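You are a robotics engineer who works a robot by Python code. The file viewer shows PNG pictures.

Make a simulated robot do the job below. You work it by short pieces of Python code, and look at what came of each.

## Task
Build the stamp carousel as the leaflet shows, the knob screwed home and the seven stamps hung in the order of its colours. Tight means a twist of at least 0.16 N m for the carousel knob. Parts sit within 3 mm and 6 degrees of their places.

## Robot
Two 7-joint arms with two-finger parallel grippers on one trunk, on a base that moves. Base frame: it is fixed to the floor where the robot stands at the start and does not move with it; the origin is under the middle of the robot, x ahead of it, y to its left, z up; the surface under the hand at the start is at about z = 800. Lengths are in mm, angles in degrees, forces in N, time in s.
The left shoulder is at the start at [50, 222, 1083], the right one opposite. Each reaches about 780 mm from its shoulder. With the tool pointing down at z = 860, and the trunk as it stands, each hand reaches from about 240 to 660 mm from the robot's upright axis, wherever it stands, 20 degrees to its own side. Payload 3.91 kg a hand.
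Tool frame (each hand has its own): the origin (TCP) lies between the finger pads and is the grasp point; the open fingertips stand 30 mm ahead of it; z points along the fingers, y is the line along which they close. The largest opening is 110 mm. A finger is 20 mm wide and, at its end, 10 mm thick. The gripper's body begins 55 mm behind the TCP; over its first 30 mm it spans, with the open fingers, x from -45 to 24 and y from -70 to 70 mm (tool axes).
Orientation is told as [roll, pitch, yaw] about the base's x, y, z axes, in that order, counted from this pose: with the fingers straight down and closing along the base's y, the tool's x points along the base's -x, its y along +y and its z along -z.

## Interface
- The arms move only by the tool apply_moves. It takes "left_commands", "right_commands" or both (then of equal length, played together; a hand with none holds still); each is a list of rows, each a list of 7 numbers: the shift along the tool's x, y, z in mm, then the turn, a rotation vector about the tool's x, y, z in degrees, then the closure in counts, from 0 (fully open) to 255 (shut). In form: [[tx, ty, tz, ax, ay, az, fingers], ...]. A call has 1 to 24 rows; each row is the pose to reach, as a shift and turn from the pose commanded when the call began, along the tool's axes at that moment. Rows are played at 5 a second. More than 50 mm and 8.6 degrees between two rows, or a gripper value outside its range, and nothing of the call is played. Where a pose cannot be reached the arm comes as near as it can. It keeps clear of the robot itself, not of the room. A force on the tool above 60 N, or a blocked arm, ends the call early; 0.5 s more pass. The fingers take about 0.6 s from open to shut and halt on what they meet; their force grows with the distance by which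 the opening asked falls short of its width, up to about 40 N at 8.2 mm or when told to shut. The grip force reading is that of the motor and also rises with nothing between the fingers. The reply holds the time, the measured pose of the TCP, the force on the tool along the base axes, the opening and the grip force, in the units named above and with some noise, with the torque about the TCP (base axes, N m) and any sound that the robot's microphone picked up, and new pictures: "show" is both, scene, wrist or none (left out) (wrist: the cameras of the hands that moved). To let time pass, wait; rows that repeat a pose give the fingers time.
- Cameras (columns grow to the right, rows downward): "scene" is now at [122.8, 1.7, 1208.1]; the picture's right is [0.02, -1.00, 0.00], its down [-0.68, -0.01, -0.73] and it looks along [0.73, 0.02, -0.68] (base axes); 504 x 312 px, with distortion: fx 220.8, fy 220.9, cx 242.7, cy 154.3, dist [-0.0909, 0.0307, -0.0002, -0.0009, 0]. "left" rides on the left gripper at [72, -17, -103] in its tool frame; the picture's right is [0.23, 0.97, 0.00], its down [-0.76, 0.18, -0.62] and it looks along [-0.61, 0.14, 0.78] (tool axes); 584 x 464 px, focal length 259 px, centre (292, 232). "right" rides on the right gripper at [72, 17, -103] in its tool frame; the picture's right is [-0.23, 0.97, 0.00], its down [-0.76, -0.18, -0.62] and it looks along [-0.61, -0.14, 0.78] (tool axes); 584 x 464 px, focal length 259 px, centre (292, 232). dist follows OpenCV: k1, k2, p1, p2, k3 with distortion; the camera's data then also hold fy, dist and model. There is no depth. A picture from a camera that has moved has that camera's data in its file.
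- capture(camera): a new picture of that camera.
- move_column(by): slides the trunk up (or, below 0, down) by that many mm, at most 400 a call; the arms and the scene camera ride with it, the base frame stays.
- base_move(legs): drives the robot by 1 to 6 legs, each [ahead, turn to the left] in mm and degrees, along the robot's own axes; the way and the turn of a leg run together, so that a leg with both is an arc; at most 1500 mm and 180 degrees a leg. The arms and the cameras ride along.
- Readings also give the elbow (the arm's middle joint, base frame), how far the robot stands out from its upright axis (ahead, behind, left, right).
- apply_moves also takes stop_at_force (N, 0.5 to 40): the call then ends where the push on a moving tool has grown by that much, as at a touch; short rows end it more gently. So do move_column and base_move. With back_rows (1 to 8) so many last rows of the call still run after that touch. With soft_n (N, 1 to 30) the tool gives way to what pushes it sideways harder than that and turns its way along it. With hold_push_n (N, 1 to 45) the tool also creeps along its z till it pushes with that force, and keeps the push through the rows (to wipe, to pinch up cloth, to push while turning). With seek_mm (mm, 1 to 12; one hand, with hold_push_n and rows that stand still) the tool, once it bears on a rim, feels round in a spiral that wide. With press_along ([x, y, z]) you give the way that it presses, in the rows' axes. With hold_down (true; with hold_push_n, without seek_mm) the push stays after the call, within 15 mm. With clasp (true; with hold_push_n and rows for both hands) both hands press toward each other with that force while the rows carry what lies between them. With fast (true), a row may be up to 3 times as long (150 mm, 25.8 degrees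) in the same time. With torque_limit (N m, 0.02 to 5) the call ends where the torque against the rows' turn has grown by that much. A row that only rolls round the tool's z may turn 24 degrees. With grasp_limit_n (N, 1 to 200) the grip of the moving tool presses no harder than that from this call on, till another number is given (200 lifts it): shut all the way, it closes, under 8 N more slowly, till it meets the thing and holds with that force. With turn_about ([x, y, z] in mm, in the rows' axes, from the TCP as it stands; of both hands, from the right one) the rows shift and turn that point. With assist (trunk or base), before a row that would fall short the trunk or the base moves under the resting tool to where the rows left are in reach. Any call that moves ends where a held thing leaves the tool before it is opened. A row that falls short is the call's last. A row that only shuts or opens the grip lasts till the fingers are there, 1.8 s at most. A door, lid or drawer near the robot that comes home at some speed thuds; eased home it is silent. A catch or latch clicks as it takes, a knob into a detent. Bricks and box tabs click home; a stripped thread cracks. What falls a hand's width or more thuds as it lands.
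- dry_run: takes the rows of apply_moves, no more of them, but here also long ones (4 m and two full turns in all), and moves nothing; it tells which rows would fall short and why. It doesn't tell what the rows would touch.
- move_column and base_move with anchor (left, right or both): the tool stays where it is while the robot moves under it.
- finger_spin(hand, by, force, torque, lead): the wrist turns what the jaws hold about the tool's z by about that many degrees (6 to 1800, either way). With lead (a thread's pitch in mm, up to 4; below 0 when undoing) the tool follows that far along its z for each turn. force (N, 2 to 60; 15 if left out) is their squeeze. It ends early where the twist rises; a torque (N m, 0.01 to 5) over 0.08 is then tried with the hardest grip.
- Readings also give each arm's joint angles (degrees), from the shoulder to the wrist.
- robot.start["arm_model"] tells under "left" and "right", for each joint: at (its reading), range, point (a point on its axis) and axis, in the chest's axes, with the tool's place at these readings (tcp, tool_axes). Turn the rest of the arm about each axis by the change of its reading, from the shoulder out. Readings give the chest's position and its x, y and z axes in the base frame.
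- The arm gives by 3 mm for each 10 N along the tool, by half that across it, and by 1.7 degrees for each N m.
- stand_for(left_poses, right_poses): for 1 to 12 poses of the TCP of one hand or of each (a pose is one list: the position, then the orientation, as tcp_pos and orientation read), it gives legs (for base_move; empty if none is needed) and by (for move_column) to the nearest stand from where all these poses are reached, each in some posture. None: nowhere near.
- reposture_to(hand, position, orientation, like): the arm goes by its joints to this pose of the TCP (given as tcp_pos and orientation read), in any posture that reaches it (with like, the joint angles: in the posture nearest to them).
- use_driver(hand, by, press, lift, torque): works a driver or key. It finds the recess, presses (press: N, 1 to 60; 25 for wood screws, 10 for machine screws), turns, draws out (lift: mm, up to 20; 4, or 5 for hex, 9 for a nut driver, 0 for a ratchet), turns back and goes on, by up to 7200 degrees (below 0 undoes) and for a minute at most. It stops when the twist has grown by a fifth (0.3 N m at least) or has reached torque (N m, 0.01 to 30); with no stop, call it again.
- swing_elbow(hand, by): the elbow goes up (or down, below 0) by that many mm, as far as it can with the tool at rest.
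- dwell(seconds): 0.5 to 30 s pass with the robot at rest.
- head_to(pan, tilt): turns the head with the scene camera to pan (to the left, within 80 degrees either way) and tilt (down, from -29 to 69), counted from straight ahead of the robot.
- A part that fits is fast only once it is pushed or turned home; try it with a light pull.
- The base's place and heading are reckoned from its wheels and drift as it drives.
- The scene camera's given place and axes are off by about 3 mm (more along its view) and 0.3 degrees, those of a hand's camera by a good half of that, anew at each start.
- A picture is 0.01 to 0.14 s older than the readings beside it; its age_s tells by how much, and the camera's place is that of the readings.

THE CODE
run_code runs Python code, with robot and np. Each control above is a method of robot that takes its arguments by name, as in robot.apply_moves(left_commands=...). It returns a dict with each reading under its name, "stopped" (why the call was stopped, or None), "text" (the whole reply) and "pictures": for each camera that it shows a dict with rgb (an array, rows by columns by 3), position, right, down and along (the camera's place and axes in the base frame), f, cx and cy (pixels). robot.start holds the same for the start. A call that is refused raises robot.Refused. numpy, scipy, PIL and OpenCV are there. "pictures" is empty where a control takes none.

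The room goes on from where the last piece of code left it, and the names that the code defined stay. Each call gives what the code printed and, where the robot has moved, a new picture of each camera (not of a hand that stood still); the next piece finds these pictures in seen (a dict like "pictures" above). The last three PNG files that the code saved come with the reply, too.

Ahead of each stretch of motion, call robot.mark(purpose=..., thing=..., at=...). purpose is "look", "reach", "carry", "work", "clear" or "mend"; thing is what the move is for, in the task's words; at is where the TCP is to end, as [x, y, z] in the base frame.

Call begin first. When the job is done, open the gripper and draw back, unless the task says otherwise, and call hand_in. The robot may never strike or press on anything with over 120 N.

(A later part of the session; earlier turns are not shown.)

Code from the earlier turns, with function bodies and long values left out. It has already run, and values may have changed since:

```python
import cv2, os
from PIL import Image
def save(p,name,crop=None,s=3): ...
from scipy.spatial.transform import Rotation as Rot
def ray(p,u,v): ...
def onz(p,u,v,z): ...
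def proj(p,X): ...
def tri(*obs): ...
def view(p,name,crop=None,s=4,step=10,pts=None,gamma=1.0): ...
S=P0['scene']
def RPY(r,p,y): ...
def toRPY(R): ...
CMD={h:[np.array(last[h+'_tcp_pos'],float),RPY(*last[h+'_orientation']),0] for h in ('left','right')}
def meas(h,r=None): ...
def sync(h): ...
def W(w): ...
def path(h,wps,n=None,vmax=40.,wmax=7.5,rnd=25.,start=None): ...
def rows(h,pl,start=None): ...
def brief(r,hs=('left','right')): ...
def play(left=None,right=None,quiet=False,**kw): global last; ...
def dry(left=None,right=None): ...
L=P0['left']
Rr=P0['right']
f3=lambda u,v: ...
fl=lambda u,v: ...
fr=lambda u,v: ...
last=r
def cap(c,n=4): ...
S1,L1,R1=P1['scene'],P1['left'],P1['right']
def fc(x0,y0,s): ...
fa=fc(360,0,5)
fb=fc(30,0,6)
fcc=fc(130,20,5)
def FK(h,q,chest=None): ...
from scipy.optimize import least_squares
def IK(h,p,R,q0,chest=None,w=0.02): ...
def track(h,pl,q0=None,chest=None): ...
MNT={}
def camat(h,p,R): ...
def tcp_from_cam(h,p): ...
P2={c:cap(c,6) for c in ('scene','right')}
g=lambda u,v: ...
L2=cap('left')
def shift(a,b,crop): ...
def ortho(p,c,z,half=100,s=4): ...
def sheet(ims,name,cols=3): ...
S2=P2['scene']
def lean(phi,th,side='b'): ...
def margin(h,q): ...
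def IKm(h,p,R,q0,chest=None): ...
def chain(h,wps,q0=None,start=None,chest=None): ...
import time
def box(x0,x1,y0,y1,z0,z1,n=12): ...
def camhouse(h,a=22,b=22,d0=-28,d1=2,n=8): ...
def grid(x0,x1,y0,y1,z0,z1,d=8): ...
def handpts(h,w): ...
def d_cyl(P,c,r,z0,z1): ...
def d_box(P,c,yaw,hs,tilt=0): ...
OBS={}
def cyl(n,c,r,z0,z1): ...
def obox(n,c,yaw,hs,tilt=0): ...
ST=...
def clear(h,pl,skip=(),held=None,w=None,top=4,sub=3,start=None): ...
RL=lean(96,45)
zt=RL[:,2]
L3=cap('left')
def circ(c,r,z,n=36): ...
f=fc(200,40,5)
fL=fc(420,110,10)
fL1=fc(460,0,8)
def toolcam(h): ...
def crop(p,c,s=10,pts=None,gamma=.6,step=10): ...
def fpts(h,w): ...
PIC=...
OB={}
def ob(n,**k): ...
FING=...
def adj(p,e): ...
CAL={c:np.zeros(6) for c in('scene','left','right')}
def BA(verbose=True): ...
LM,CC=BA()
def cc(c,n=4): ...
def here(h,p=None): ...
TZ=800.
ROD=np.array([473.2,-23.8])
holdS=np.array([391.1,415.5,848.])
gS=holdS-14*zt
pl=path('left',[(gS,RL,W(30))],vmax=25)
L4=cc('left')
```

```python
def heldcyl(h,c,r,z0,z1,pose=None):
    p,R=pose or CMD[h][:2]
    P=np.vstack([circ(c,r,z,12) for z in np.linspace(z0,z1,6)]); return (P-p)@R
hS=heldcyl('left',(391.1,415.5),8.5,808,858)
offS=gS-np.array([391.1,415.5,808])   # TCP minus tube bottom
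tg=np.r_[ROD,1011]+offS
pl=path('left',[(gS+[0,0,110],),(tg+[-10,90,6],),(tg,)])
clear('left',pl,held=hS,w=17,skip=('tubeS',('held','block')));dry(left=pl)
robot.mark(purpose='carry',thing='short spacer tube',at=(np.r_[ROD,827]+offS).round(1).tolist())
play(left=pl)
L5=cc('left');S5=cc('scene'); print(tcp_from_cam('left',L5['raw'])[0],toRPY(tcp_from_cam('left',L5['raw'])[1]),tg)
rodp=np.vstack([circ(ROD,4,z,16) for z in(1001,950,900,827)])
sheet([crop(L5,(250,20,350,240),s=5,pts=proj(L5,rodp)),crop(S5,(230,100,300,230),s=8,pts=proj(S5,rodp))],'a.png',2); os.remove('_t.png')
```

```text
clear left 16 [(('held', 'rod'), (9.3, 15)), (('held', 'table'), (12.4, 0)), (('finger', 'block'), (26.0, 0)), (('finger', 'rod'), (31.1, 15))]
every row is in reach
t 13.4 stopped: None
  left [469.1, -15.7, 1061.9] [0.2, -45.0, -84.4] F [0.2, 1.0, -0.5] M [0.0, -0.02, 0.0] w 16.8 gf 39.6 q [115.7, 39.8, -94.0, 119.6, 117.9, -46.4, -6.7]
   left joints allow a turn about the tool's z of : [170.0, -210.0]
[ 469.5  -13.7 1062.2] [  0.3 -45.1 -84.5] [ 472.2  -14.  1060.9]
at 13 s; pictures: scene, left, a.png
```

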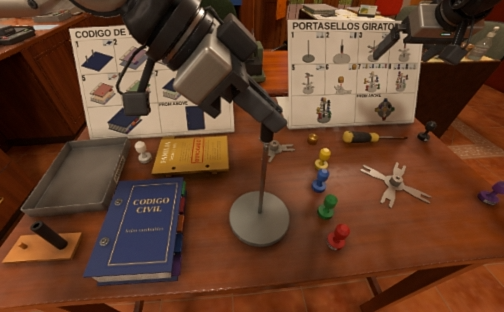

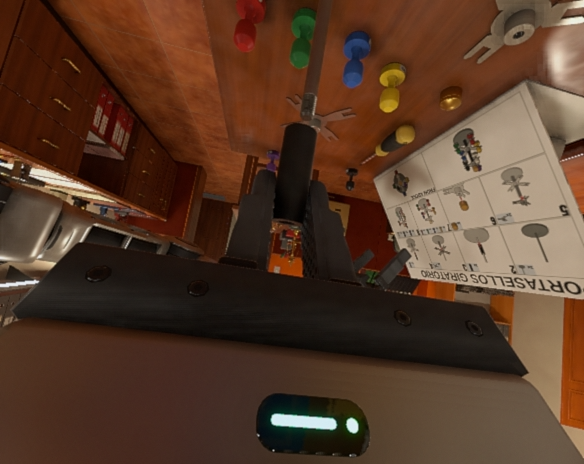

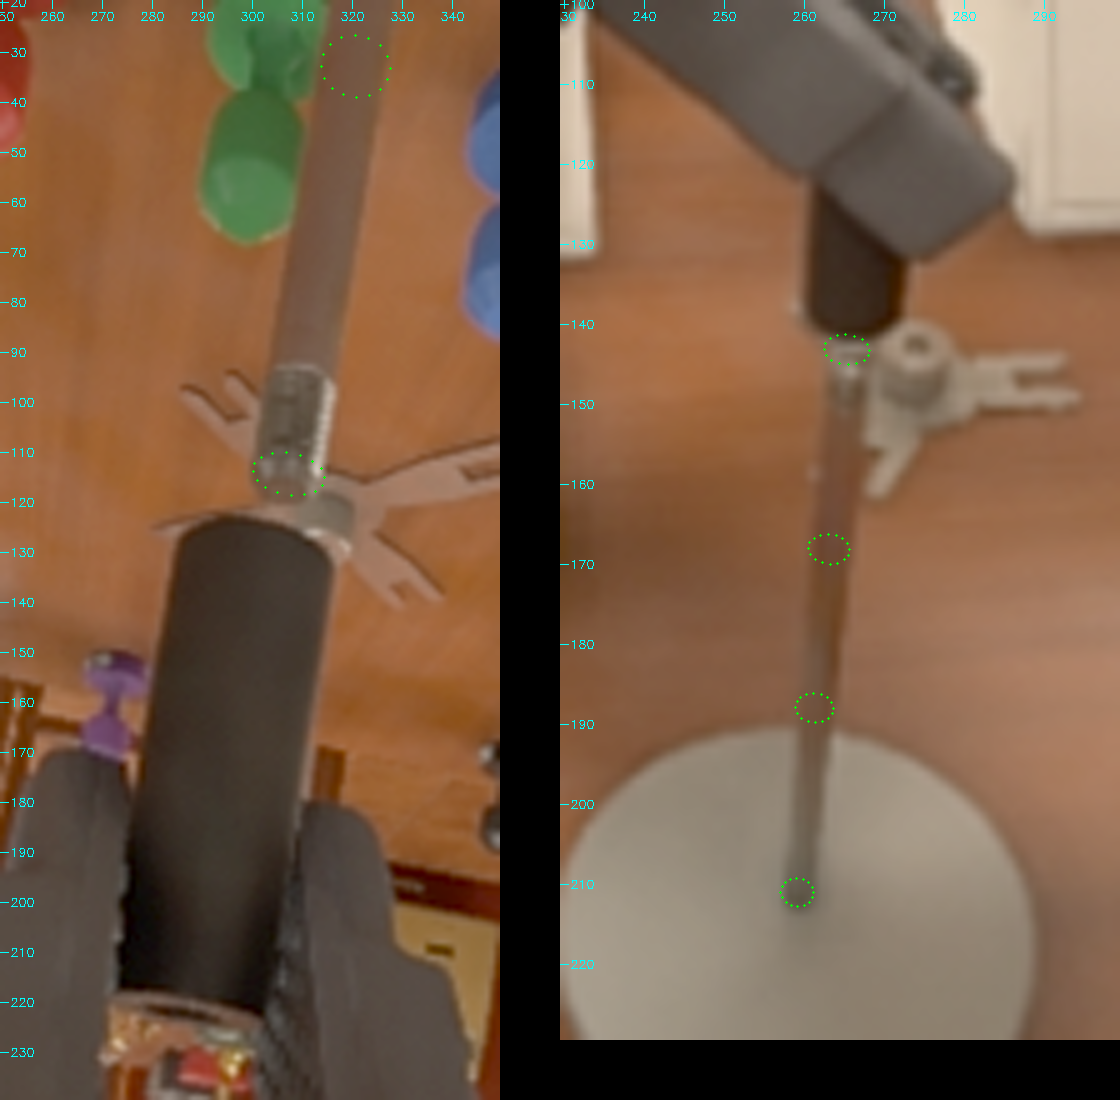

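```python
from scipy.ndimage import map_coordinates, gaussian_filter1d
def side(p,c,z0,z1,half=20,s=10):
    """picture resampled on the upright plane through c that faces the camera"""
    d=np.array([c[0],c[1]])-p['position'][:2]; d/=np.linalg.norm(d); e=np.array([d[1],-d[0],0.])
    t=(np.arange(int(2*half*s))+.5)/s-half; z=z1-(np.arange(int((z1-z0)*s))+.5)/s
    X=np.array([c[0],c[1],0.])+t[None,:,None]*e+z[:,None,None]*np.array([0,0,1.])
    uv=proj(p,X.reshape(-1,3)).reshape(len(z),len(t),2).astype(np.float32)
    return cv2.remap(p['rgb'].astype(np.float32),uv[...,0],uv[...,1],cv2.INTER_CUBIC),t,z,e
def edges(p,c,r,z0,z1,tol=4,nb=5,t0=0,show=True):
    im,t,z,e=side(p,c,z0,z1,half=r+tol+abs(t0)+3)
    out=[]
    for k in np.array_split(np.arange(len(z)),nb):
        g=np.linalg.norm(gaussian_filter1d(im[k].mean(0),3,axis=0,order=1),axis=1)
        ed=[]
        for sg in(-1,1):
            m=np.abs(t-t0-sg*r)<tol; i=np.where(m)[0][g[m].argmax()]; w=(np.abs(t-t[i])<1.5)*np.maximum(g-.6*g[i],0); ed.append((w*t).sum()/w.sum())
        out.append((z[k].mean(),np.mean(ed),ed[1]-ed[0]))
    out=np.array(out)
    if show: print(' e',np.round(e[:2],2).tolist(),'z,centre,width',np.round(out,2).tolist())
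    return out,e[:2]
def sideimg(p,c,z0,z1,half=20,s=8,gamma=.65):
    im,t,z,e=side(p,c,z0,z1,half,s); im=(255*(np.clip(im,0,255)/255)**gamma).astype(np.uint8).copy()
    for zz in range(int(z0)//5*5+5,int(z1),5):
        y=int((z1-zz)*s); cv2.line(im,(0,y),(8,y),(0,255,255)); 
        if zz%10==0: cv2.putText(im,str(zz),(10,y+4),0,.4,(0,255,255))
    for tt in range(-int(half)//5*5,int(half)+1,5):
        x=int((tt+half)*s); cv2.line(im,(x,0),(x,8),(0,255,255)); 
        if tt%10==0: cv2.putText(im,str(tt),(x-8,20),0,.4,(0,255,255))
    im[::6,int(half*s)]=(0,255,0)
    return im
print('L rod');edges(L5,ROD,4,945,995,tol=2);print('L tube');edges(L5,ROD,8.5,1014,1034,t0=2.5,tol=3)
print('S rod');edges(S5,ROD,4,850,980,tol=2.5);print('S tube');edges(S5,ROD,8.5,1012,1026,tol=3,nb=3)
sheet([sideimg(L5,ROD,950,1075),sideimg(S5,ROD,950,1075)],'a.png',2)
```

```text
L rod
 e [-0.97, -0.23] z,centre,width [[990.0, 0.79, 6.95], [980.0, 0.48, 7.72], [970.0, 0.43, 7.72], [960.0, 0.81, 8.49], [950.0, 0.55, 8.0]]
L tube
 e [-0.97, -0.23] z,centre,width [[1032.0, 2.02, 17.89], [1028.0, 2.19, 17.62], [1024.0, 2.15, 17.6], [1020.0, 2.09, 17.66], [1016.0, 2.13, 17.67]]
S rod
 e [-0.11, -0.99] z,centre,width [[967.0, 0.95, 8.42], [941.0, 0.61, 7.87], [915.0, 0.69, 7.48], [889.0, 0.62, 7.21], [863.0, 0.51, 7.15]]
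S tube
 e [-0.11, -0.99] z,centre,width [[1023.65, -1.05, 14.4], [1018.95, 0.5, 17.29], [1014.3, 0.32, 17.16]]
at 13 s; pictures: a.png
```

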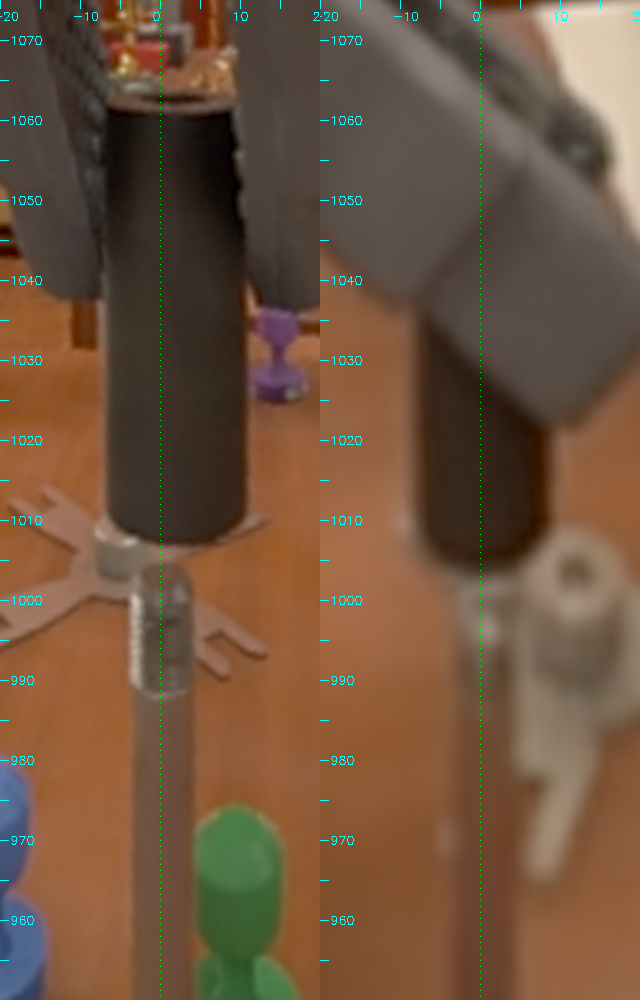

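```python
def rel(h,d,n=2,g=None,R=None):
    return path(h,[(CMD[h][0]+np.array(d,float),R,g)],n=n)
def solve2(e1,a,e2,b): return np.linalg.solve(np.array([e1,e2]),[a,b])
play(left=rel('left',[1.9,-.55,-7]))
L6=cc('left');S6=cc('scene'); print(tcp_from_cam('left',L6['raw'])[0])
print('L rod');a,e1=edges(L6,ROD,4,945,985,tol=2);print('L tube');b,_=edges(L6,ROD,8.8,1007,1027,tol=3)
print('S rod');c,e2=edges(S6,ROD,4,850,980,tol=2.5);print('S tube');d,_=edges(S6,ROD,8.5,1005,1015,tol=3,nb=2)
sheet([sideimg(L6,ROD,970,1065),sideimg(S6,ROD,970,1065)],'a.png',2)
```

```text
resync left [-3.1 -3.7  1.2]
t 14.1 stopped: None
  left [471.0, -18.2, 1055.1] [0.2, -45.0, -84.5] F [0.9, 0.6, 0.7] M [0.01, -0.01, 0.01] w 16.8 gf 40.6 q [115.0, 39.5, -94.6, 119.7, 116.9, -45.7, -6.7]
   left joints allow a turn about the tool's z of : [170.0, -210.0]
[ 472.3  -16.7 1055.3]
L rod
 e [-0.98, -0.21] z,centre,width [[981.0, -0.24, 7.62], [973.0, -0.25, 7.55], [965.0, -0.15, 7.76], [957.0, 0.05, 8.27], [949.0, -0.14, 7.84]]
L tube
 e [-0.98, -0.21] z,centre,width [[1025.0, 0.13, 17.16], [1021.0, 0.11, 17.07], [1017.0, 0.06, 17.25], [1013.0, 0.07, 17.21], [1009.0, 0.09, 17.2]]
S rod
 e [-0.11, -0.99] z,centre,width [[967.0, 1.01, 8.49], [941.0, 0.63, 7.93], [915.0, 0.68, 7.6], [889.0, 0.66, 7.17], [863.0, 0.56, 7.07]]
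S tube
 e [-0.11, -0.99] z,centre,width [[1012.5, 1.59, 17.27], [1007.5, 1.82, 17.21]]
at 14 s; pictures: scene, left, a.png
```

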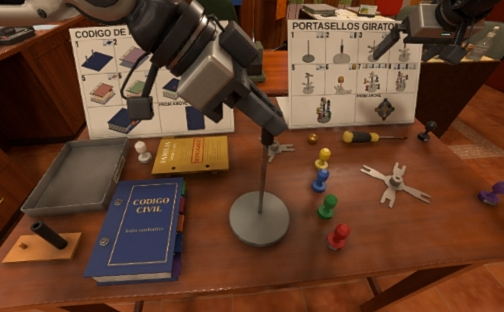

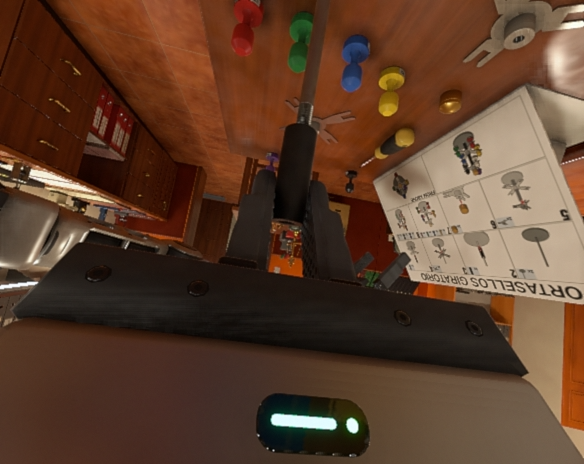

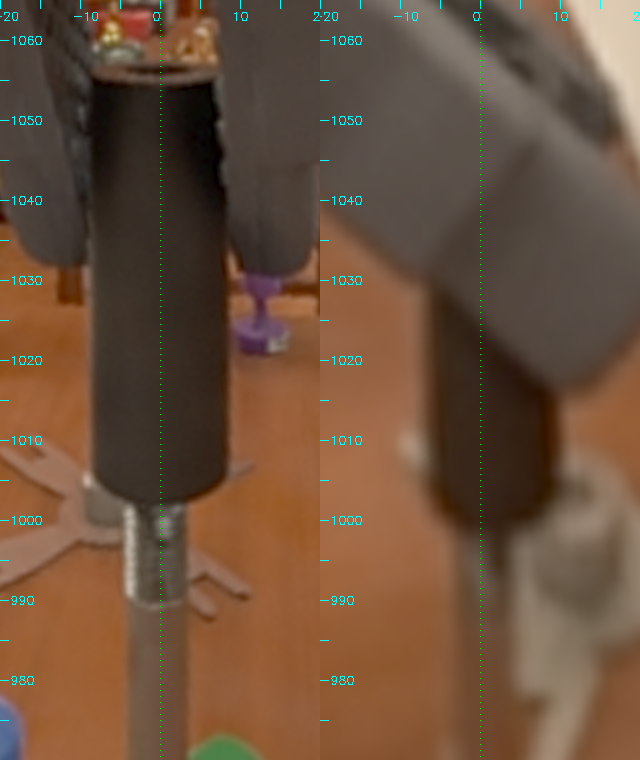

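```python
def play(left=None,right=None,quiet=False,**kw):
    global last
    pls={h:p for h,p in (('left',left),('right',right)) if p}
    n=max(len(p) for p in pls.values())
    for h in pls: pls[h]=list(pls[h])+[pls[h][-1]]*(n-len(pls[h]))
    for i in range(0,n,24):
        args={h+'_commands':rows(h,p[i:i+24]) for h,p in pls.items()}
        r=robot.apply_moves(**args,**kw); last=r
        for h,p in pls.items():
            e=p[i:i+24][-1]; CMD[h]=[e[0].copy(),e[1].copy(),e[2]]
            mp,mR=meas(h)
            if r['stopped'] or np.linalg.norm(mp-e[0])>8: 
                print('resync',h,mp-e[0]); CMD[h][0]=mp
                if Rot.from_matrix(mR@e[1].T).magnitude()>np.radians(1.5): CMD[h][1]=mR
        if r['stopped']: break
    if not quiet: brief(r,tuple(pls))
    return r
print(FK('left',[115.0, 39.5, -94.6, 119.7, 116.9, -45.7, -6.7])[0]-FK('left',[115.7, 39.8, -94.0, 119.6, 117.9, -46.4, -6.7])[0])
CMD['left'][1]=RL
p0=CMD['left'][0].copy(); d=np.array([.1,.7,0])
pl=[(p0+d+[0,0,-z],RL,255) for z in (1,3,5.5,8.5,12,17,27,45,70,95,120,145,163,171,175,177)]
clear('left',pl,w=17,skip=('tubeS',('finger','rod'))); dry(left=pl)
r=play(left=pl,stop_at_force=4)
L7=cc('left');S7=cc('scene'); print(tcp_from_cam('left',L7['raw'])[0])
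print('S rod');c,e2=edges(S7,ROD,4,920,980,tol=2.5)
sheet([sideimg(L7,ROD,800,900,half=30),sideimg(S7,ROD,800,900,half=30)],'a.png',2)
```

```text
[ 1.4 -1.4 -6.9]
clear left 16 [(('body', 'rod'), (9.6, 15)), (('cam', 'book'), (26.6, 15)), (('finger', 'base'), (29.8, 15)), (('finger', 'table'), (49.8, 15))]
every row is in reach
resync left [ -0.3   2.2 120.6]
t 17.8 stopped: stopped in row 9 (left hand): the force on the tool changed by as much as was asked; the commanded pose now lies on the row's line, as far along as the tool got
  left [470.8, -15.3, 998.7] [0.4, -45.2, -84.5] F [1.2, -1.7, -1.3] M [0.01, -0.02, -0.02] w 16.8 gf 40.3 q [110.9, 40.0, -100.7, 123.3, 108.4, -38.7, -5.2]
   left joints allow a turn about the tool's z of : [170.0, -220.0]
   stopped in row 9 (left hand) : the force on the tool changed by as much as was asked; the commanded pose now lies on the row's line, as far along as the tool got
[472.  -15.7 999.9]
S rod
 e [-0.11, -0.99] z,centre,width [[974.0, 1.81, 7.83], [962.0, -2.39, 9.71], [950.0, 0.08, 14.52], [938.0, 0.5, 8.48], [926.0, 0.66, 7.32]]
at 18 s; pictures: scene, left, a.png
```

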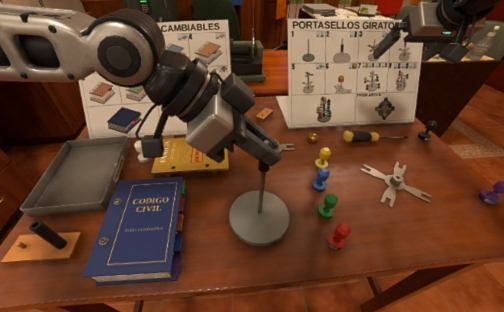

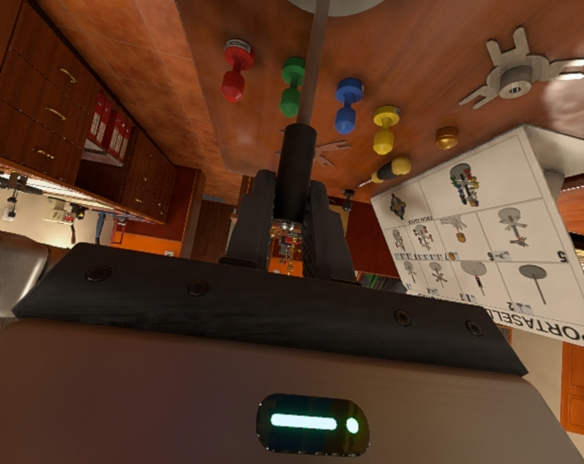

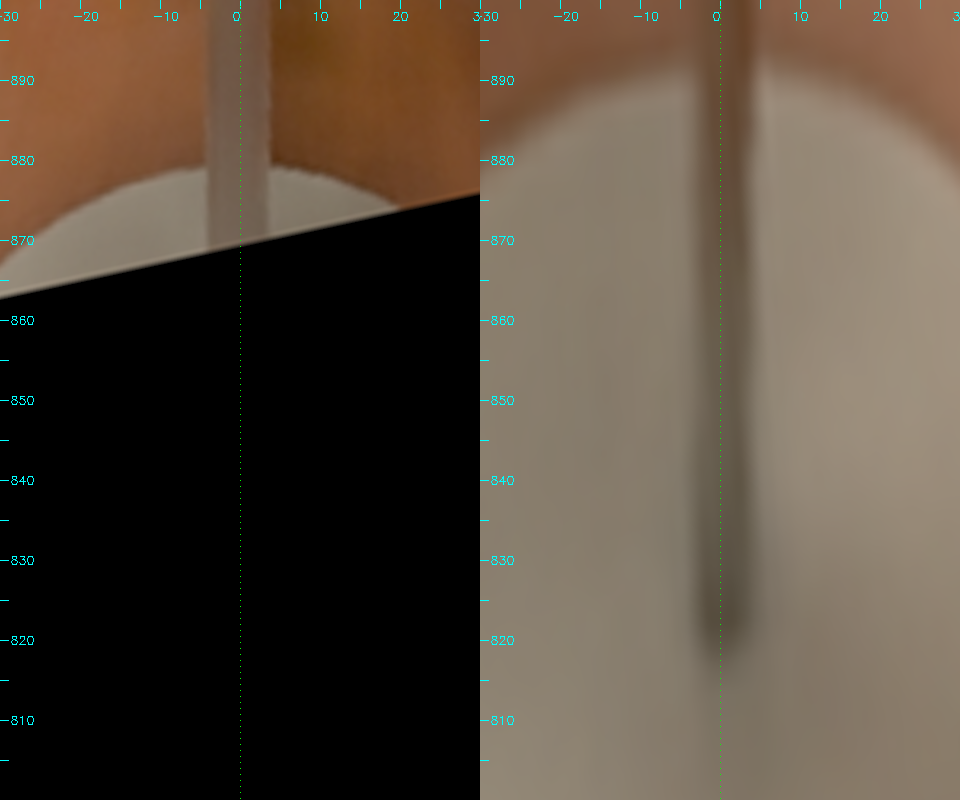

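```python
p0=CMD['left'][0].copy(); d=np.array([.2,-.5,0])
pl=[(p0+d+[0,0,-z],RL,255) for z in (5,20,45,70,95,109,115,118.5,120.5)]
r=play(left=pl,stop_at_force=8,soft_n=2)
L7=cc('left');S7=cc('scene'); print(tcp_from_cam('left',L7['raw'])[0])
print('S rod');c,e2=edges(S7,ROD,4,930,980,tol=2.5)
sheet([sideimg(L7,ROD,800,900,half=30),sideimg(S7,ROD,800,900,half=30)],'a.png',2)
```

```text
t 23.1 stopped: None
  left [471.1, -15.6, 879.6] [0.4, -45.0, -84.5] F [0.7, -0.3, -0.5] M [-0.01, 0.01, 0.01] w 16.8 gf 40.4 q [97.4, 37.5, -111.4, 122.9, 84.3, -27.7, 1.5]
   left joints allow a turn about the tool's z of : [170.0, -170.0]
[471.9 -15.8 879.4]
S rod
 e [-0.11, -0.99] z,centre,width [[975.0, 0.74, 7.71], [965.0, 1.25, 9.0], [955.0, 0.62, 8.05], [945.0, 0.54, 7.69], [935.0, 0.69, 7.66]]
at 23 s; pictures: scene, left, a.png
```

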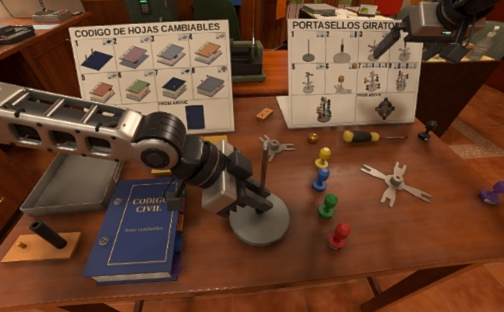

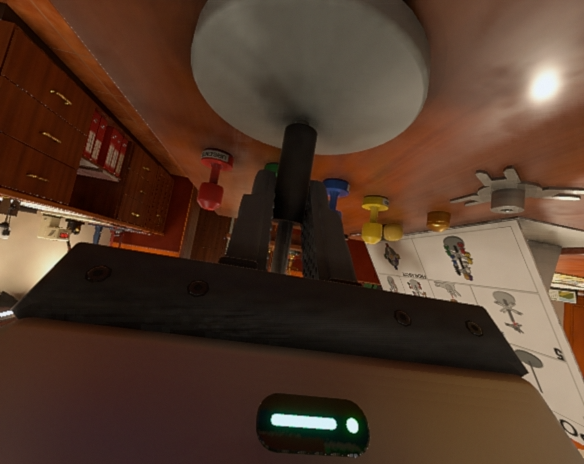

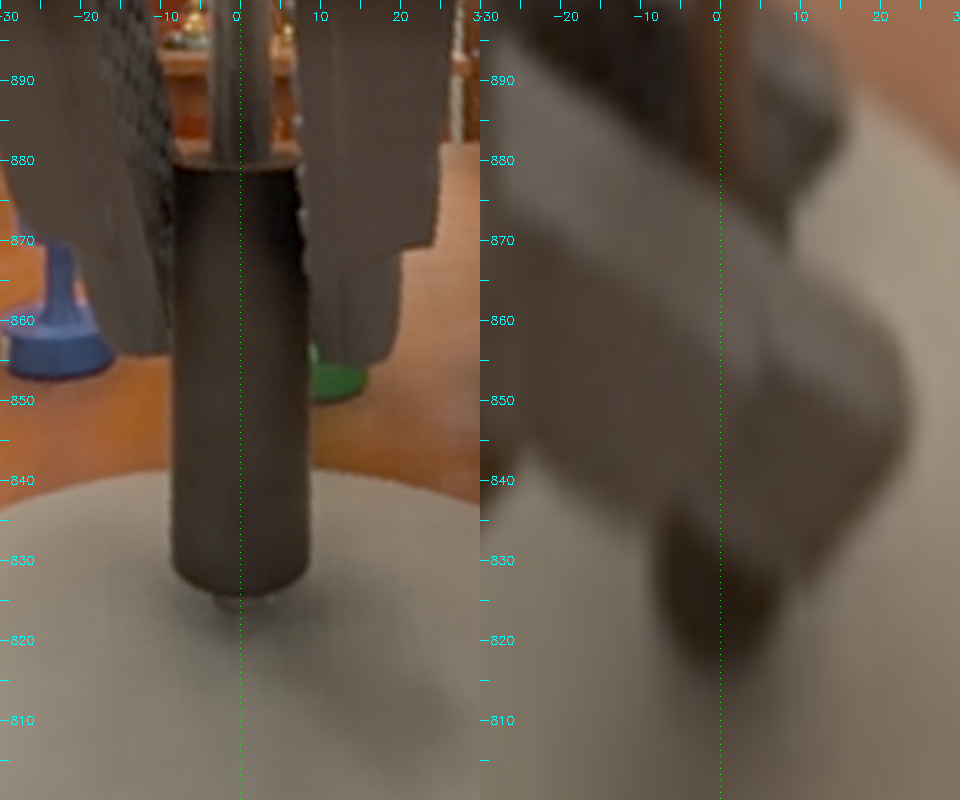

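```python
sheet([sideimg(L7,ST['red'],790,870,half=25,s=9),sideimg(L7,ST['yellow'],790,870,half=25,s=9),sideimg(L7,(714,-182),790,870,half=25,s=9),sideimg(L7,(684.4,-70.5),790,870,half=25,s=9),
       sideimg(L5,ST['blue'],790,870,half=25,s=9),sideimg(L5,ST['yellow'],790,870,half=25,s=9),sideimg(L5,(714,-182),790,870,half=25,s=9),sideimg(L5,(684.4,-70.5),790,870,half=25,s=9)],'a.png',4)
sheet([ortho(CC['R1'],(567,-351),803,90,3),ortho(L6,(684,-70),803,90,3),ortho(CC['R1'],(684,-70),803,90,3)],'b.png')
```

```text
at 23 s; pictures: a.png, b.png
```

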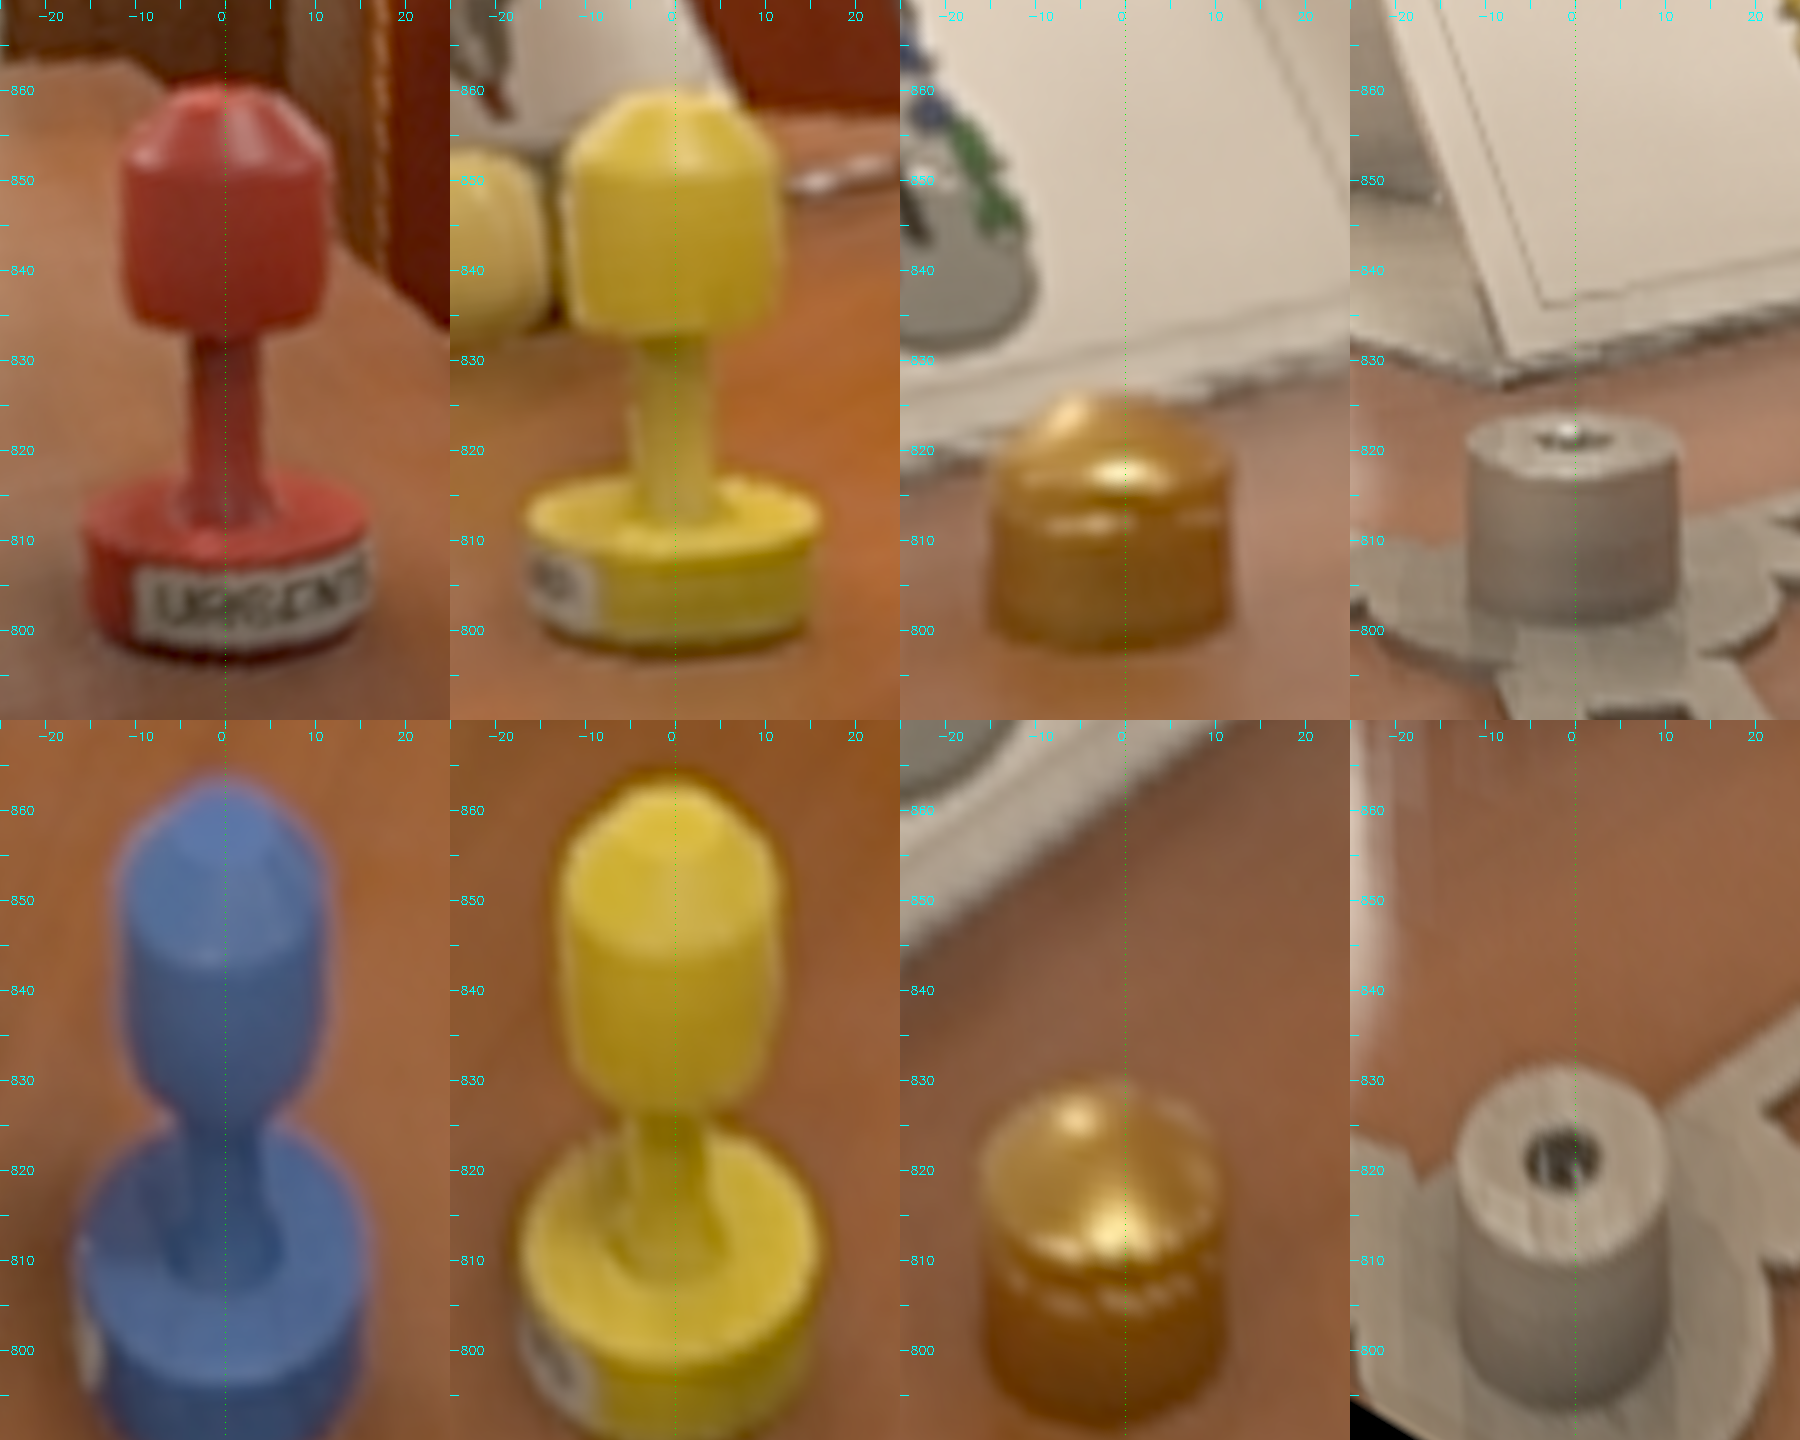

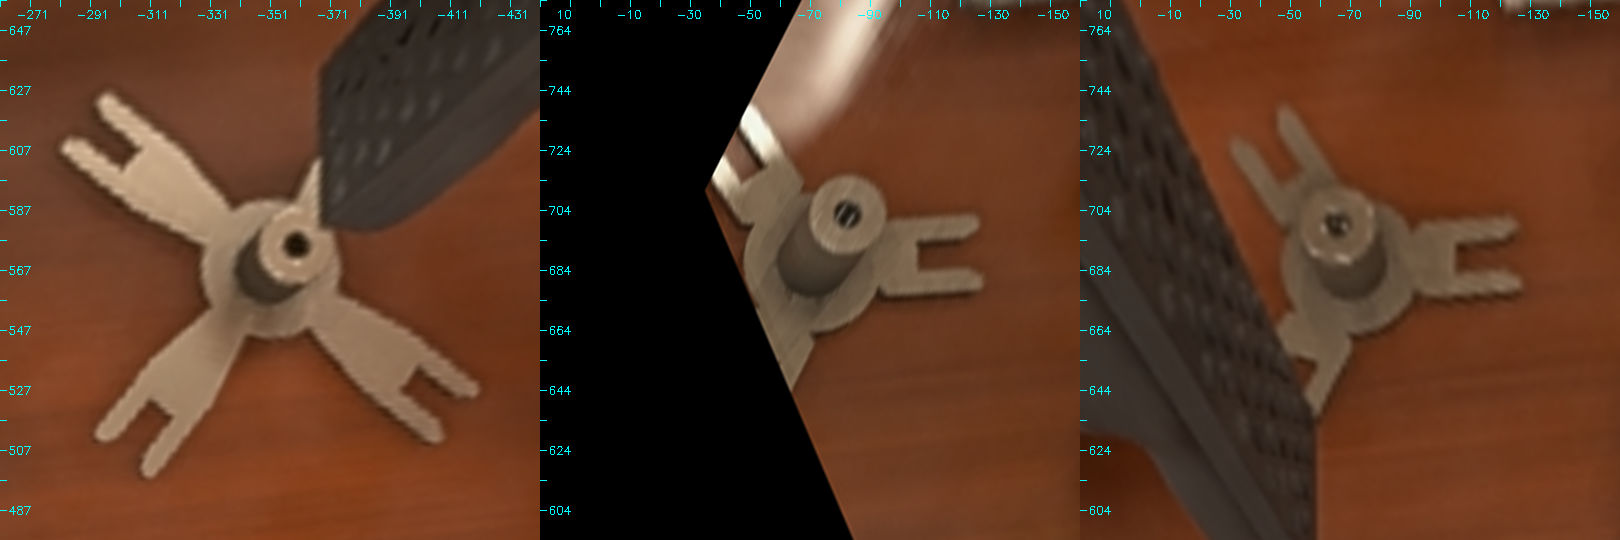

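```python
def az(a): return np.array([np.cos(np.radians(a)),np.sin(np.radians(a)),0])
def best(h,p,R,chest=None):
    seeds={'right':[[100,46,-66,112,-70,100,q7] for q7 in(-120,0,120)],'left':[[120,40,-95,100,120,-80,q7] for q7 in(-120,0,120)]}[h]
    o=[]
    for s in seeds:
        q,e=IKm(h,p,R,s,chest); o.append((-(margin(h,q).min() if e<.3 else -e),q))
    o.sort(key=lambda x:x[0]); return -o[0][0],o[0][1]
t0=time.time()
for h,psis in (('right',(-180,-135,-90,-45,0,45)),('left',(180,135,90,45,0,-135))):
    for psi in psis:
        line=[]
        for dl in (-45,0,45):
          for side_ in 'tb':
            th=35
            R=lean(psi+dl,th,side_); p=np.r_[ROD,895]+75*az(psi)-15*R[:,2]
            m,q=best(h,p,R); line.append('%+d%s:%.0f(q6 %.0f q7 %.0f)'%(dl,side_,m,q[5],q[6]))
        print(h,psi,' '.join(line))
print(time.time()-t0)
```

```text
right -180 -45t:3(q6 106 q7 169) -45b:9(q6 106 q7 -11) +0t:2(q6 102 q7 134) +0b:2(q6 -39 q7 154) +45t:-22(q6 69 q7 75) +45b:-22(q6 65 q7 -103)
right -135 -45t:-13(q6 96 q7 125) -45b:-13(q6 92 q7 -53) +0t:-27(q6 64 q7 54) +0b:-27(q6 63 q7 -126) +45t:8(q6 62 q7 -16) +45b:8(q6 61 q7 164)
right -90 -45t:2(q6 65 q7 44) -45b:2(q6 61 q7 -134) +0t:19(q6 63 q7 -28) +0b:19(q6 61 q7 151) +45t:30(q6 85 q7 -76) +45b:34(q6 81 q7 101)
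right -45 -45t:32(q6 65 q7 -32) -45b:25(q6 62 q7 147) +0t:26(q6 89 q7 -81) +0b:30(q6 85 q7 96) +45t:4(q6 111 q7 -121) +45b:8(q6 107 q7 57)
right 0 -45t:26(q6 89 q7 -80) -45b:30(q6 85 q7 97) +0t:2(q6 113 q7 -124) +0b:5(q6 110 q7 54) +45t:0(q6 115 q7 -167) +45b:0(q6 115 q7 13)
right 45 -45t:5(q6 110 q7 -119) -45b:7(q6 108 q7 60) +0t:0(q6 115 q7 -165) +0b:0(q6 115 q7 15) +45t:5(q6 110 q7 166) +45b:2(q6 113 q7 -13)
left 180 -45t:0(q6 -74 q7 -94) -45b:0(q6 -101 q7 63) +0t:11(q6 -91 q7 -42) +0b:11(q6 -97 q7 136) +45t:7(q6 -92 q7 -14) +45b:6(q6 -88 q7 165)
left 135 -45t:0(q6 -10 q7 122) -45b:10(q6 -45 q7 -6) +0t:-12(q6 -76 q7 -115) +0b:-12(q6 -91 q7 55) +45t:4(q6 -92 q7 -48) +45b:3(q6 -99 q7 128)
left 90 -45t:37(q6 -73 q7 102) -45b:37(q6 -78 q7 -74) +0t:16(q6 -45 q7 156) +0b:20(q6 -50 q7 -22) +45t:4(q6 -59 q7 -121) +45b:4(q6 -75 q7 49)
left 45 -45t:18(q6 -97 q7 51) -45b:14(q6 -101 q7 -126) +0t:36(q6 -79 q7 97) +0b:33(q6 -82 q7 -80) +45t:22(q6 -47 q7 150) +45b:34(q6 -52 q7 -28)
left 0 -45t:2(q6 -113 q7 5) -45b:-1(q6 -115 q7 -172) +0t:11(q6 -104 q7 49) +0b:9(q6 -106 q7 -129) +45t:35(q6 -80 q7 97) +45b:32(q6 -83 q7 -80)
left -135 -45t:13(q6 -87 q7 -48) -45b:14(q6 -93 q7 130) +0t:0(q6 -93 q7 -22) +0b:0(q6 -93 q7 158) +45t:0(q6 -111 q7 6) +45b:-2(q6 -115 q7 -172)
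43.22918653488159
at 23 s; pictures: none, as the robot has not moved
```

```python
e0=onz(CC['R0'],*fr(0,410),800);e1=onz(CC['R0'],*fr(1080,5),800);print('table edge',np.degrees(np.arctan2(*(e1-e0)[1::-1]))-90)
e0=onz(CC['L0'],*fl(900,43),800);e1=onz(CC['L0'],*fl(1730,163),800);print('table edge',np.degrees(np.arctan2(*(e1-e0)[1::-1]))-90)
def spider(n,c,z,psis,rt):
    cyl(n+'plate',c,23.5,z,z+3.5); cyl(n+'hub',c,12,z,z+21)
    for i,a in enumerate(psis): obox(n+'arm%d'%i,np.r_[c,z+1.75]+az(a)*(rt+20)/2,a,((rt-20)/2,13.5,1.75))
def stamp(n,c,z0):
    OBS[n]=lambda P,c=tuple(c):np.minimum(np.minimum(d_cyl(P,c,16,z0,z0+12),d_cyl(P,c,4,z0,z0+40)),d_cyl(P,c,11.5,z0+35,z0+60))
for n,c in ST.items(): stamp(n,c,800)
OBS0=dict(OBS)
spider('lo',ROD,876,[6,96,186,276],79); spider('up',ROD,972,[66,186,306],56); cyl('knob',ROD,13.5,993,1018); cyl('tubes',ROD,9,826,972)
def poseclear(h,p,R,w,skip=()):
    res=[]
    for k,Q in handpts(h,w).items():
        P=Q@R.T+p
        for n,fn in OBS.items():
            if n not in skip and (k,n) not in skip: res.append((round(float(fn(P).min()),1),k,n))
    return sorted(res)[:2]
ch=np.array(last['chest position']); print(ch)
for phi,th,sd in [(180,22,'t'),(180,30,'t'),(170,30,'b'),(200,30,'t'),(-110,35,'t'),(-100,45,'t'),(-90,45,'t'),(-80,50,'t')]:
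    R=lean(phi,th,sd); p=np.r_[ROD,892]+63.5*az(186)-19*R[:,2]
    o=[]
    for dz in (0,60,120):
        m,q=best('right',p,R,ch+[0,0,dz]); o.append((round(m),q.round().tolist()))
    print(phi,th,sd,poseclear('right',p,R,34,skip=('red',('finger','loarm2'))),o)
OBSF=dict(OBS); OBS.clear(); OBS.update(OBS0)
```

```text
table edge 5.940261140297636
table edge 6.758528365829449
[ 116.6   -0.9 1076.2]
180 22 t [(11.9, 'body', 'uparm1'), (12.3, 'cam', 'knob')] [(7, [96.0, 17.0, -92.0, 137.0, -105.0, 96.0, 119.0]), (8, [88.0, 16.0, -101.0, 136.0, -119.0, 94.0, 120.0]), (12, [80.0, 16.0, -109.0, 132.0, -131.0, 92.0, 120.0])]
180 30 t [(22.7, 'body', 'uparm1'), (27.7, 'finger', 'loplate')] [(4, [99.0, 13.0, -96.0, 140.0, -112.0, 99.0, 126.0]), (6, [90.0, 12.0, -106.0, 138.0, -126.0, 98.0, 128.0]), (10, [81.0, 12.0, -114.0, 134.0, -139.0, 96.0, 128.0])]
170 30 b [(3.8, 'body', 'uparm1'), (24.7, 'finger', 'loplate')] [(7, [147.0, -8.0, -121.0, 137.0, 90.0, -50.0, 144.0]), (9, [98.0, 6.0, -110.0, 135.0, -117.0, 94.0, -38.0]), (14, [91.0, 3.0, -120.0, 130.0, -128.0, 91.0, -36.0])]
200 30 t [(20.7, 'body', 'uparm1'), (25.3, 'finger', 'loplate')] [(-4, [98.0, 22.0, -96.0, 144.0, -117.0, 89.0, 104.0]), (1, [87.0, 22.0, -105.0, 143.0, -134.0, 90.0, 105.0]), (6, [80.0, 21.0, -115.0, 138.0, -147.0, 86.0, 106.0])]
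-110 35 t [(12.9, 'finger', 'loplate'), (15.0, 'body', 'uparm1')] [(-1, [84.0, 48.0, -87.0, 144.0, -110.0, 61.0, 30.0]), (2, [80.0, 48.0, -100.0, 142.0, -126.0, 54.0, 32.0]), (8, [76.0, 46.0, -110.0, 136.0, -139.0, 47.0, 36.0])]
-100 45 t [(12.8, 'finger', 'loplate'), (21.2, 'body', 'uparm2')] [(1, [65.0, 56.0, -73.0, 143.0, -106.0, 53.0, 5.0]), (5, [75.0, 56.0, -100.0, 139.0, -119.0, 37.0, 9.0]), (11, [77.0, 51.0, -115.0, 133.0, -134.0, 27.0, 18.0])]
-90 45 t [(10.3, 'body', 'uparm2'), (12.8, 'finger', 'loplate')] [(7, [64.0, 55.0, -72.0, 137.0, -93.0, 54.0, -13.0]), (10, [51.0, 54.0, -71.0, 134.0, -102.0, 52.0, -19.0]), (16, [53.0, 53.0, -85.0, 128.0, -107.0, 41.0, -23.0])]
-80 50 t [(3.9, 'body', 'uparm2'), (13.0, 'finger', 'loplate')] [(13, [72.0, 56.0, -81.0, 131.0, -75.0, 48.0, -36.0]), (16, [61.0, 55.0, -83.0, 128.0, -82.0, 45.0, -42.0]), (23, [53.0, 53.0, -84.0, 121.0, -86.0, 41.0, -49.0])]
at 23 s; pictures: none, as the robot has not moved
```

```python
del OBS['tubeS']; cyl('peg',(391.1,415.5),4,808,835); cyl('tubes',ROD,9,826,876)
here('left',L7); CMD['left'][1]=RL
p0=CMD['left'][0]+[0,0,-3]
holdL=np.array([398.1,346.3,853.]); gL=holdL-14*zt; preL=gL-48*zt
a=[(p0,RL,255),(p0,RL,W(26)),(p0,RL,W(36))]
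b=path('left',[(p0-60*zt,RL,W(44)),([415,300,965],),(preL+[0,-15,40],),(preL,)],start=list(a[-1]))
clear('left',b,start=a[-1]); dry(left=a+b)
play(left=a,quiet=True)
robot.mark(purpose='reach',thing='long spacer tube',at=gL.round(1).tolist())
play(left=b)
L8=cc('left');S8=cc('scene'); here('left',L8)
edges(L8,holdL,8.7,825,850,nb=3)
sheet([sideimg(L8,holdL,795,895,half=25),sideimg(S8,ROD,795,895,half=25)],'a.png',2)
```

```text
here left off [0.9 0.  1.2] [-0.1 -0.2 -0.2]
clear left 14 [(('finger', 'tubes'), (9.4, 0)), (('body', 'rod'), (14.2, 0)), (('finger', 'rod'), (14.4, 0)), (('finger', 'tubeL'), (17.4, 13))]
every row is in reach
t 27.6 stopped: None
  left [391.4, 390.3, 895.3] [0.4, -45.1, -84.1] F [-0.4, 0.4, -0.8] M [-0.02, 0.01, 0.0] w 43.8 gf 0.1 q [101.9, 109.2, -107.0, 109.5, 129.6, -82.0, -88.0]
   left joints allow a turn about the tool's z of : [90.0, -270.0]
here left off [-1.8  0.8  0.1] [-0.1 -0.  -0.1]
 e [-0.98, -0.2] z,centre,width [[845.8, 0.88, 17.14], [837.45, 0.84, 17.21], [829.15, 0.88, 17.35]]
at 28 s; pictures: scene, left, a.png
```

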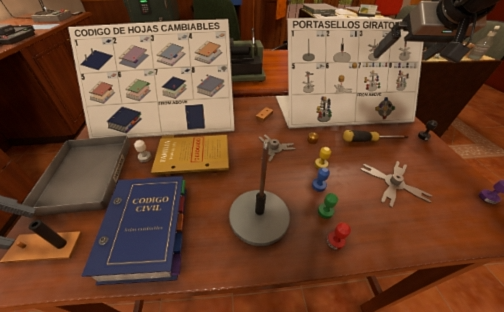

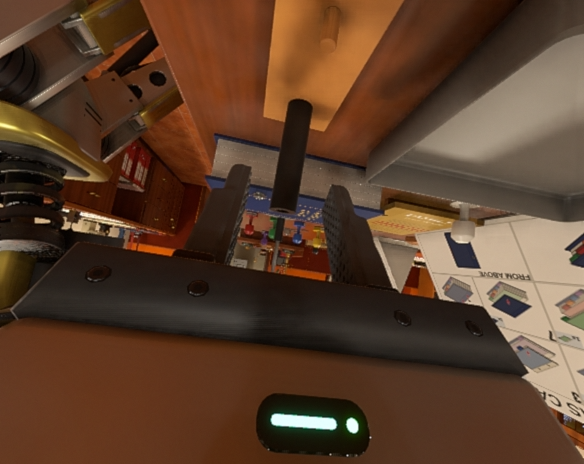

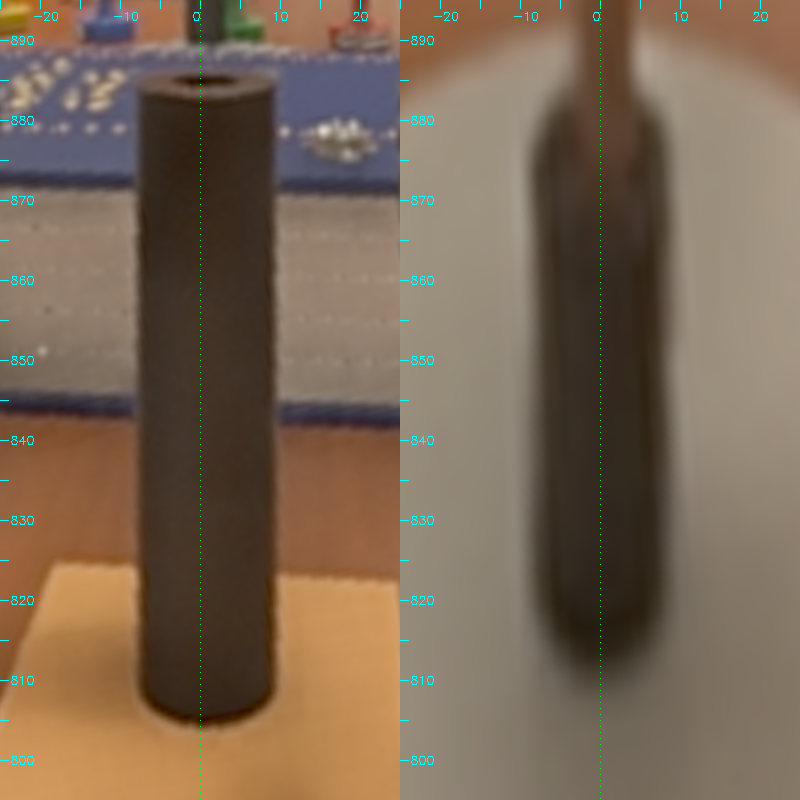

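```python
holdL=holdL+[-.85,-.17,1.5]; gL=holdL-14*zt
pl=path('left',[(gL,RL,W(30))],vmax=25)
play(left=pl+[(gL,RL,255)]*2)
assert 15<last['left_gripper_width']<19
offL=gL-np.r_[holdL[:2],809.5]
hL=heldcyl('left',holdL,8.7,809.5,884.5); del OBS['tubeL']
tg=np.array([425,120,985.])+offL
pl=path('left',[(gL+[0,0,105],),(tg,)])
clear('left',pl,held=hL,w=17,skip=(('held','block'),('held','table')));dry(left=pl)
robot.mark(purpose='carry',thing='long spacer tube',at=tg.round(1).tolist())
play(left=pl)
```

```text
t 29.4 stopped: None
  left [397.4, 355.5, 863.9] [0.2, -45.1, -84.2] F [-0.3, 0.1, 0.4] M [-0.01, -0.02, 0.0] w 17.3 gf 39.9 q [99.3, 106.5, -112.2, 114.1, 128.1, -71.8, -87.6]
   left_mean force : [-0.16, 0.2, 0.27]
   right_mean force : [0.23, -0.35, -0.17]
   left joints allow a turn about the tool's z of : [90.0, -270.0]
clear left 11 [(('finger', 'block'), (32.1, 0)), (('finger', 'table'), (40.1, 0)), (('finger', 'tray'), (47.2, 0)), (('body', 'tray'), (50.3, 0))]
every row is in reach
t 32.1 stopped: None
  left [425.3, 130.4, 1037.5] [0.1, -45.1, -84.2] F [0.1, 0.4, -0.7] M [0.01, 0.01, 0.02] w 17.3 gf 40.5 q [115.6, 73.8, -93.9, 133.8, 128.1, -58.4, -26.4]
   left joints allow a turn about the tool's z of : [150.0, -200.0]
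at 32 s; pictures: scene, left
```

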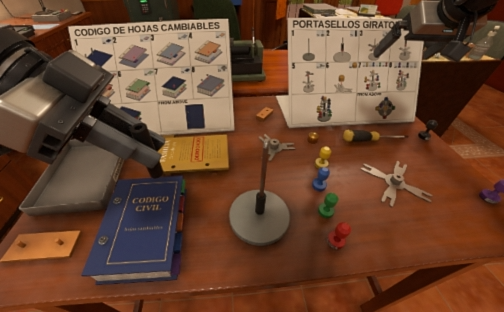

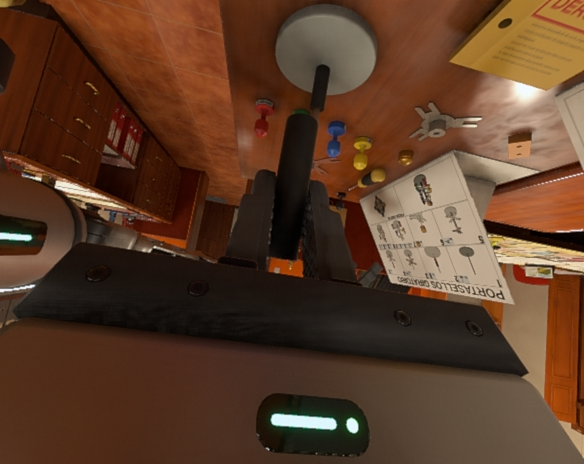

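```python
OBS.pop('sp4');OBS.pop('sp4hub');OBS.pop('sp3');OBS.pop('sp3hub')
SP4=np.array([567.6,-351.1]); SP3=np.array([684.4,-70.5])
spider('s4',SP4,800,[51.6+90*k for k in range(4)],79); spider('s3',SP3,800,[32,152,272],56)
for phi1 in (-100,-110,-120):
    R1_=lean(phi1,45,'t'); R2_=lean(phi1+44.7,45,'t')
    g4=np.r_[SP4,820.5]-20*R1_[:,2]; pre=g4-45*R1_[:,2]
    t4=np.r_[ROD,1011+20.5]-20*R2_[:,2]
    pl=path('right',[(pre+[0,0,40],R1_,W(46)),(pre,)])
    clear('right',pl)
    for x in chain('right',[(pre,R1_),(g4,),(t4,R2_),(t4-[0,0,135],)]): print('  ',x)
    dry(right=path('right',[(pre+[0,0,40],R1_,W(46)),(g4,),(t4,R2_),(t4-[0,0,135],)],n=24))
```

```text
clear right 20 [(('finger', 's4hub'), (32.0, 19)), (('finger', 's4arm2'), (34.7, 19)), (('finger', 's4arm3'), (34.7, 19)), (('finger', 's4plate'), (38.1, 19))]
   (array([ 75.,  76., -85.,  76., -45.,  76., -90.]), np.float64(0.0), 20)
   (array([ 72.,  74., -86.,  79., -45.,  69., -90.]), np.float64(0.0), 40)
   (array([ 97.,  37., -79.,  98., -43.,  81., -60.]), np.float64(0.0), 34)
   (array([ 83.,  39., -87., 102., -54.,  71., -69.]), np.float64(0.0), 36)
every row is in reach
clear right 20 [(('finger', 's4hub'), (32.0, 19)), (('finger', 's4arm2'), (34.7, 19)), (('finger', 's4arm3'), (35.2, 19)), (('finger', 's4plate'), (38.1, 19))]
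   (array([ 75.,  82., -87.,  85., -45.,  66., -82.]), np.float64(0.0), 20)
   (array([ 72.,  79., -88.,  86., -46.,  59., -82.]), np.float64(0.0), 51)
   (array([ 98.,  41., -79., 105., -46.,  74., -50.]), np.float64(0.0), 34)
   (array([ 84.,  43., -88., 108., -57.,  62., -60.]), np.float64(0.0), 36)
every row is in reach
clear right 21 [(('finger', 's4hub'), (32.0, 20)), (('finger', 's4arm2'), (35.0, 20)), (('finger', 's4arm3'), (37.1, 20)), (('finger', 's4plate'), (38.1, 20))]
   (array([ 76.,  88., -89.,  94., -48.,  56., -72.]), np.float64(0.0), 21)
   (array([ 73.,  83., -91.,  94., -49.,  49., -72.]), np.float64(0.0), 50)
   (array([ 99.,  45., -80., 111., -50.,  67., -40.]), np.float64(0.0), 28)
   (array([ 85.,  47., -89., 114., -63.,  55., -48.]), np.float64(0.0), 29)
every row is in reach
at 32 s; pictures: scene
```

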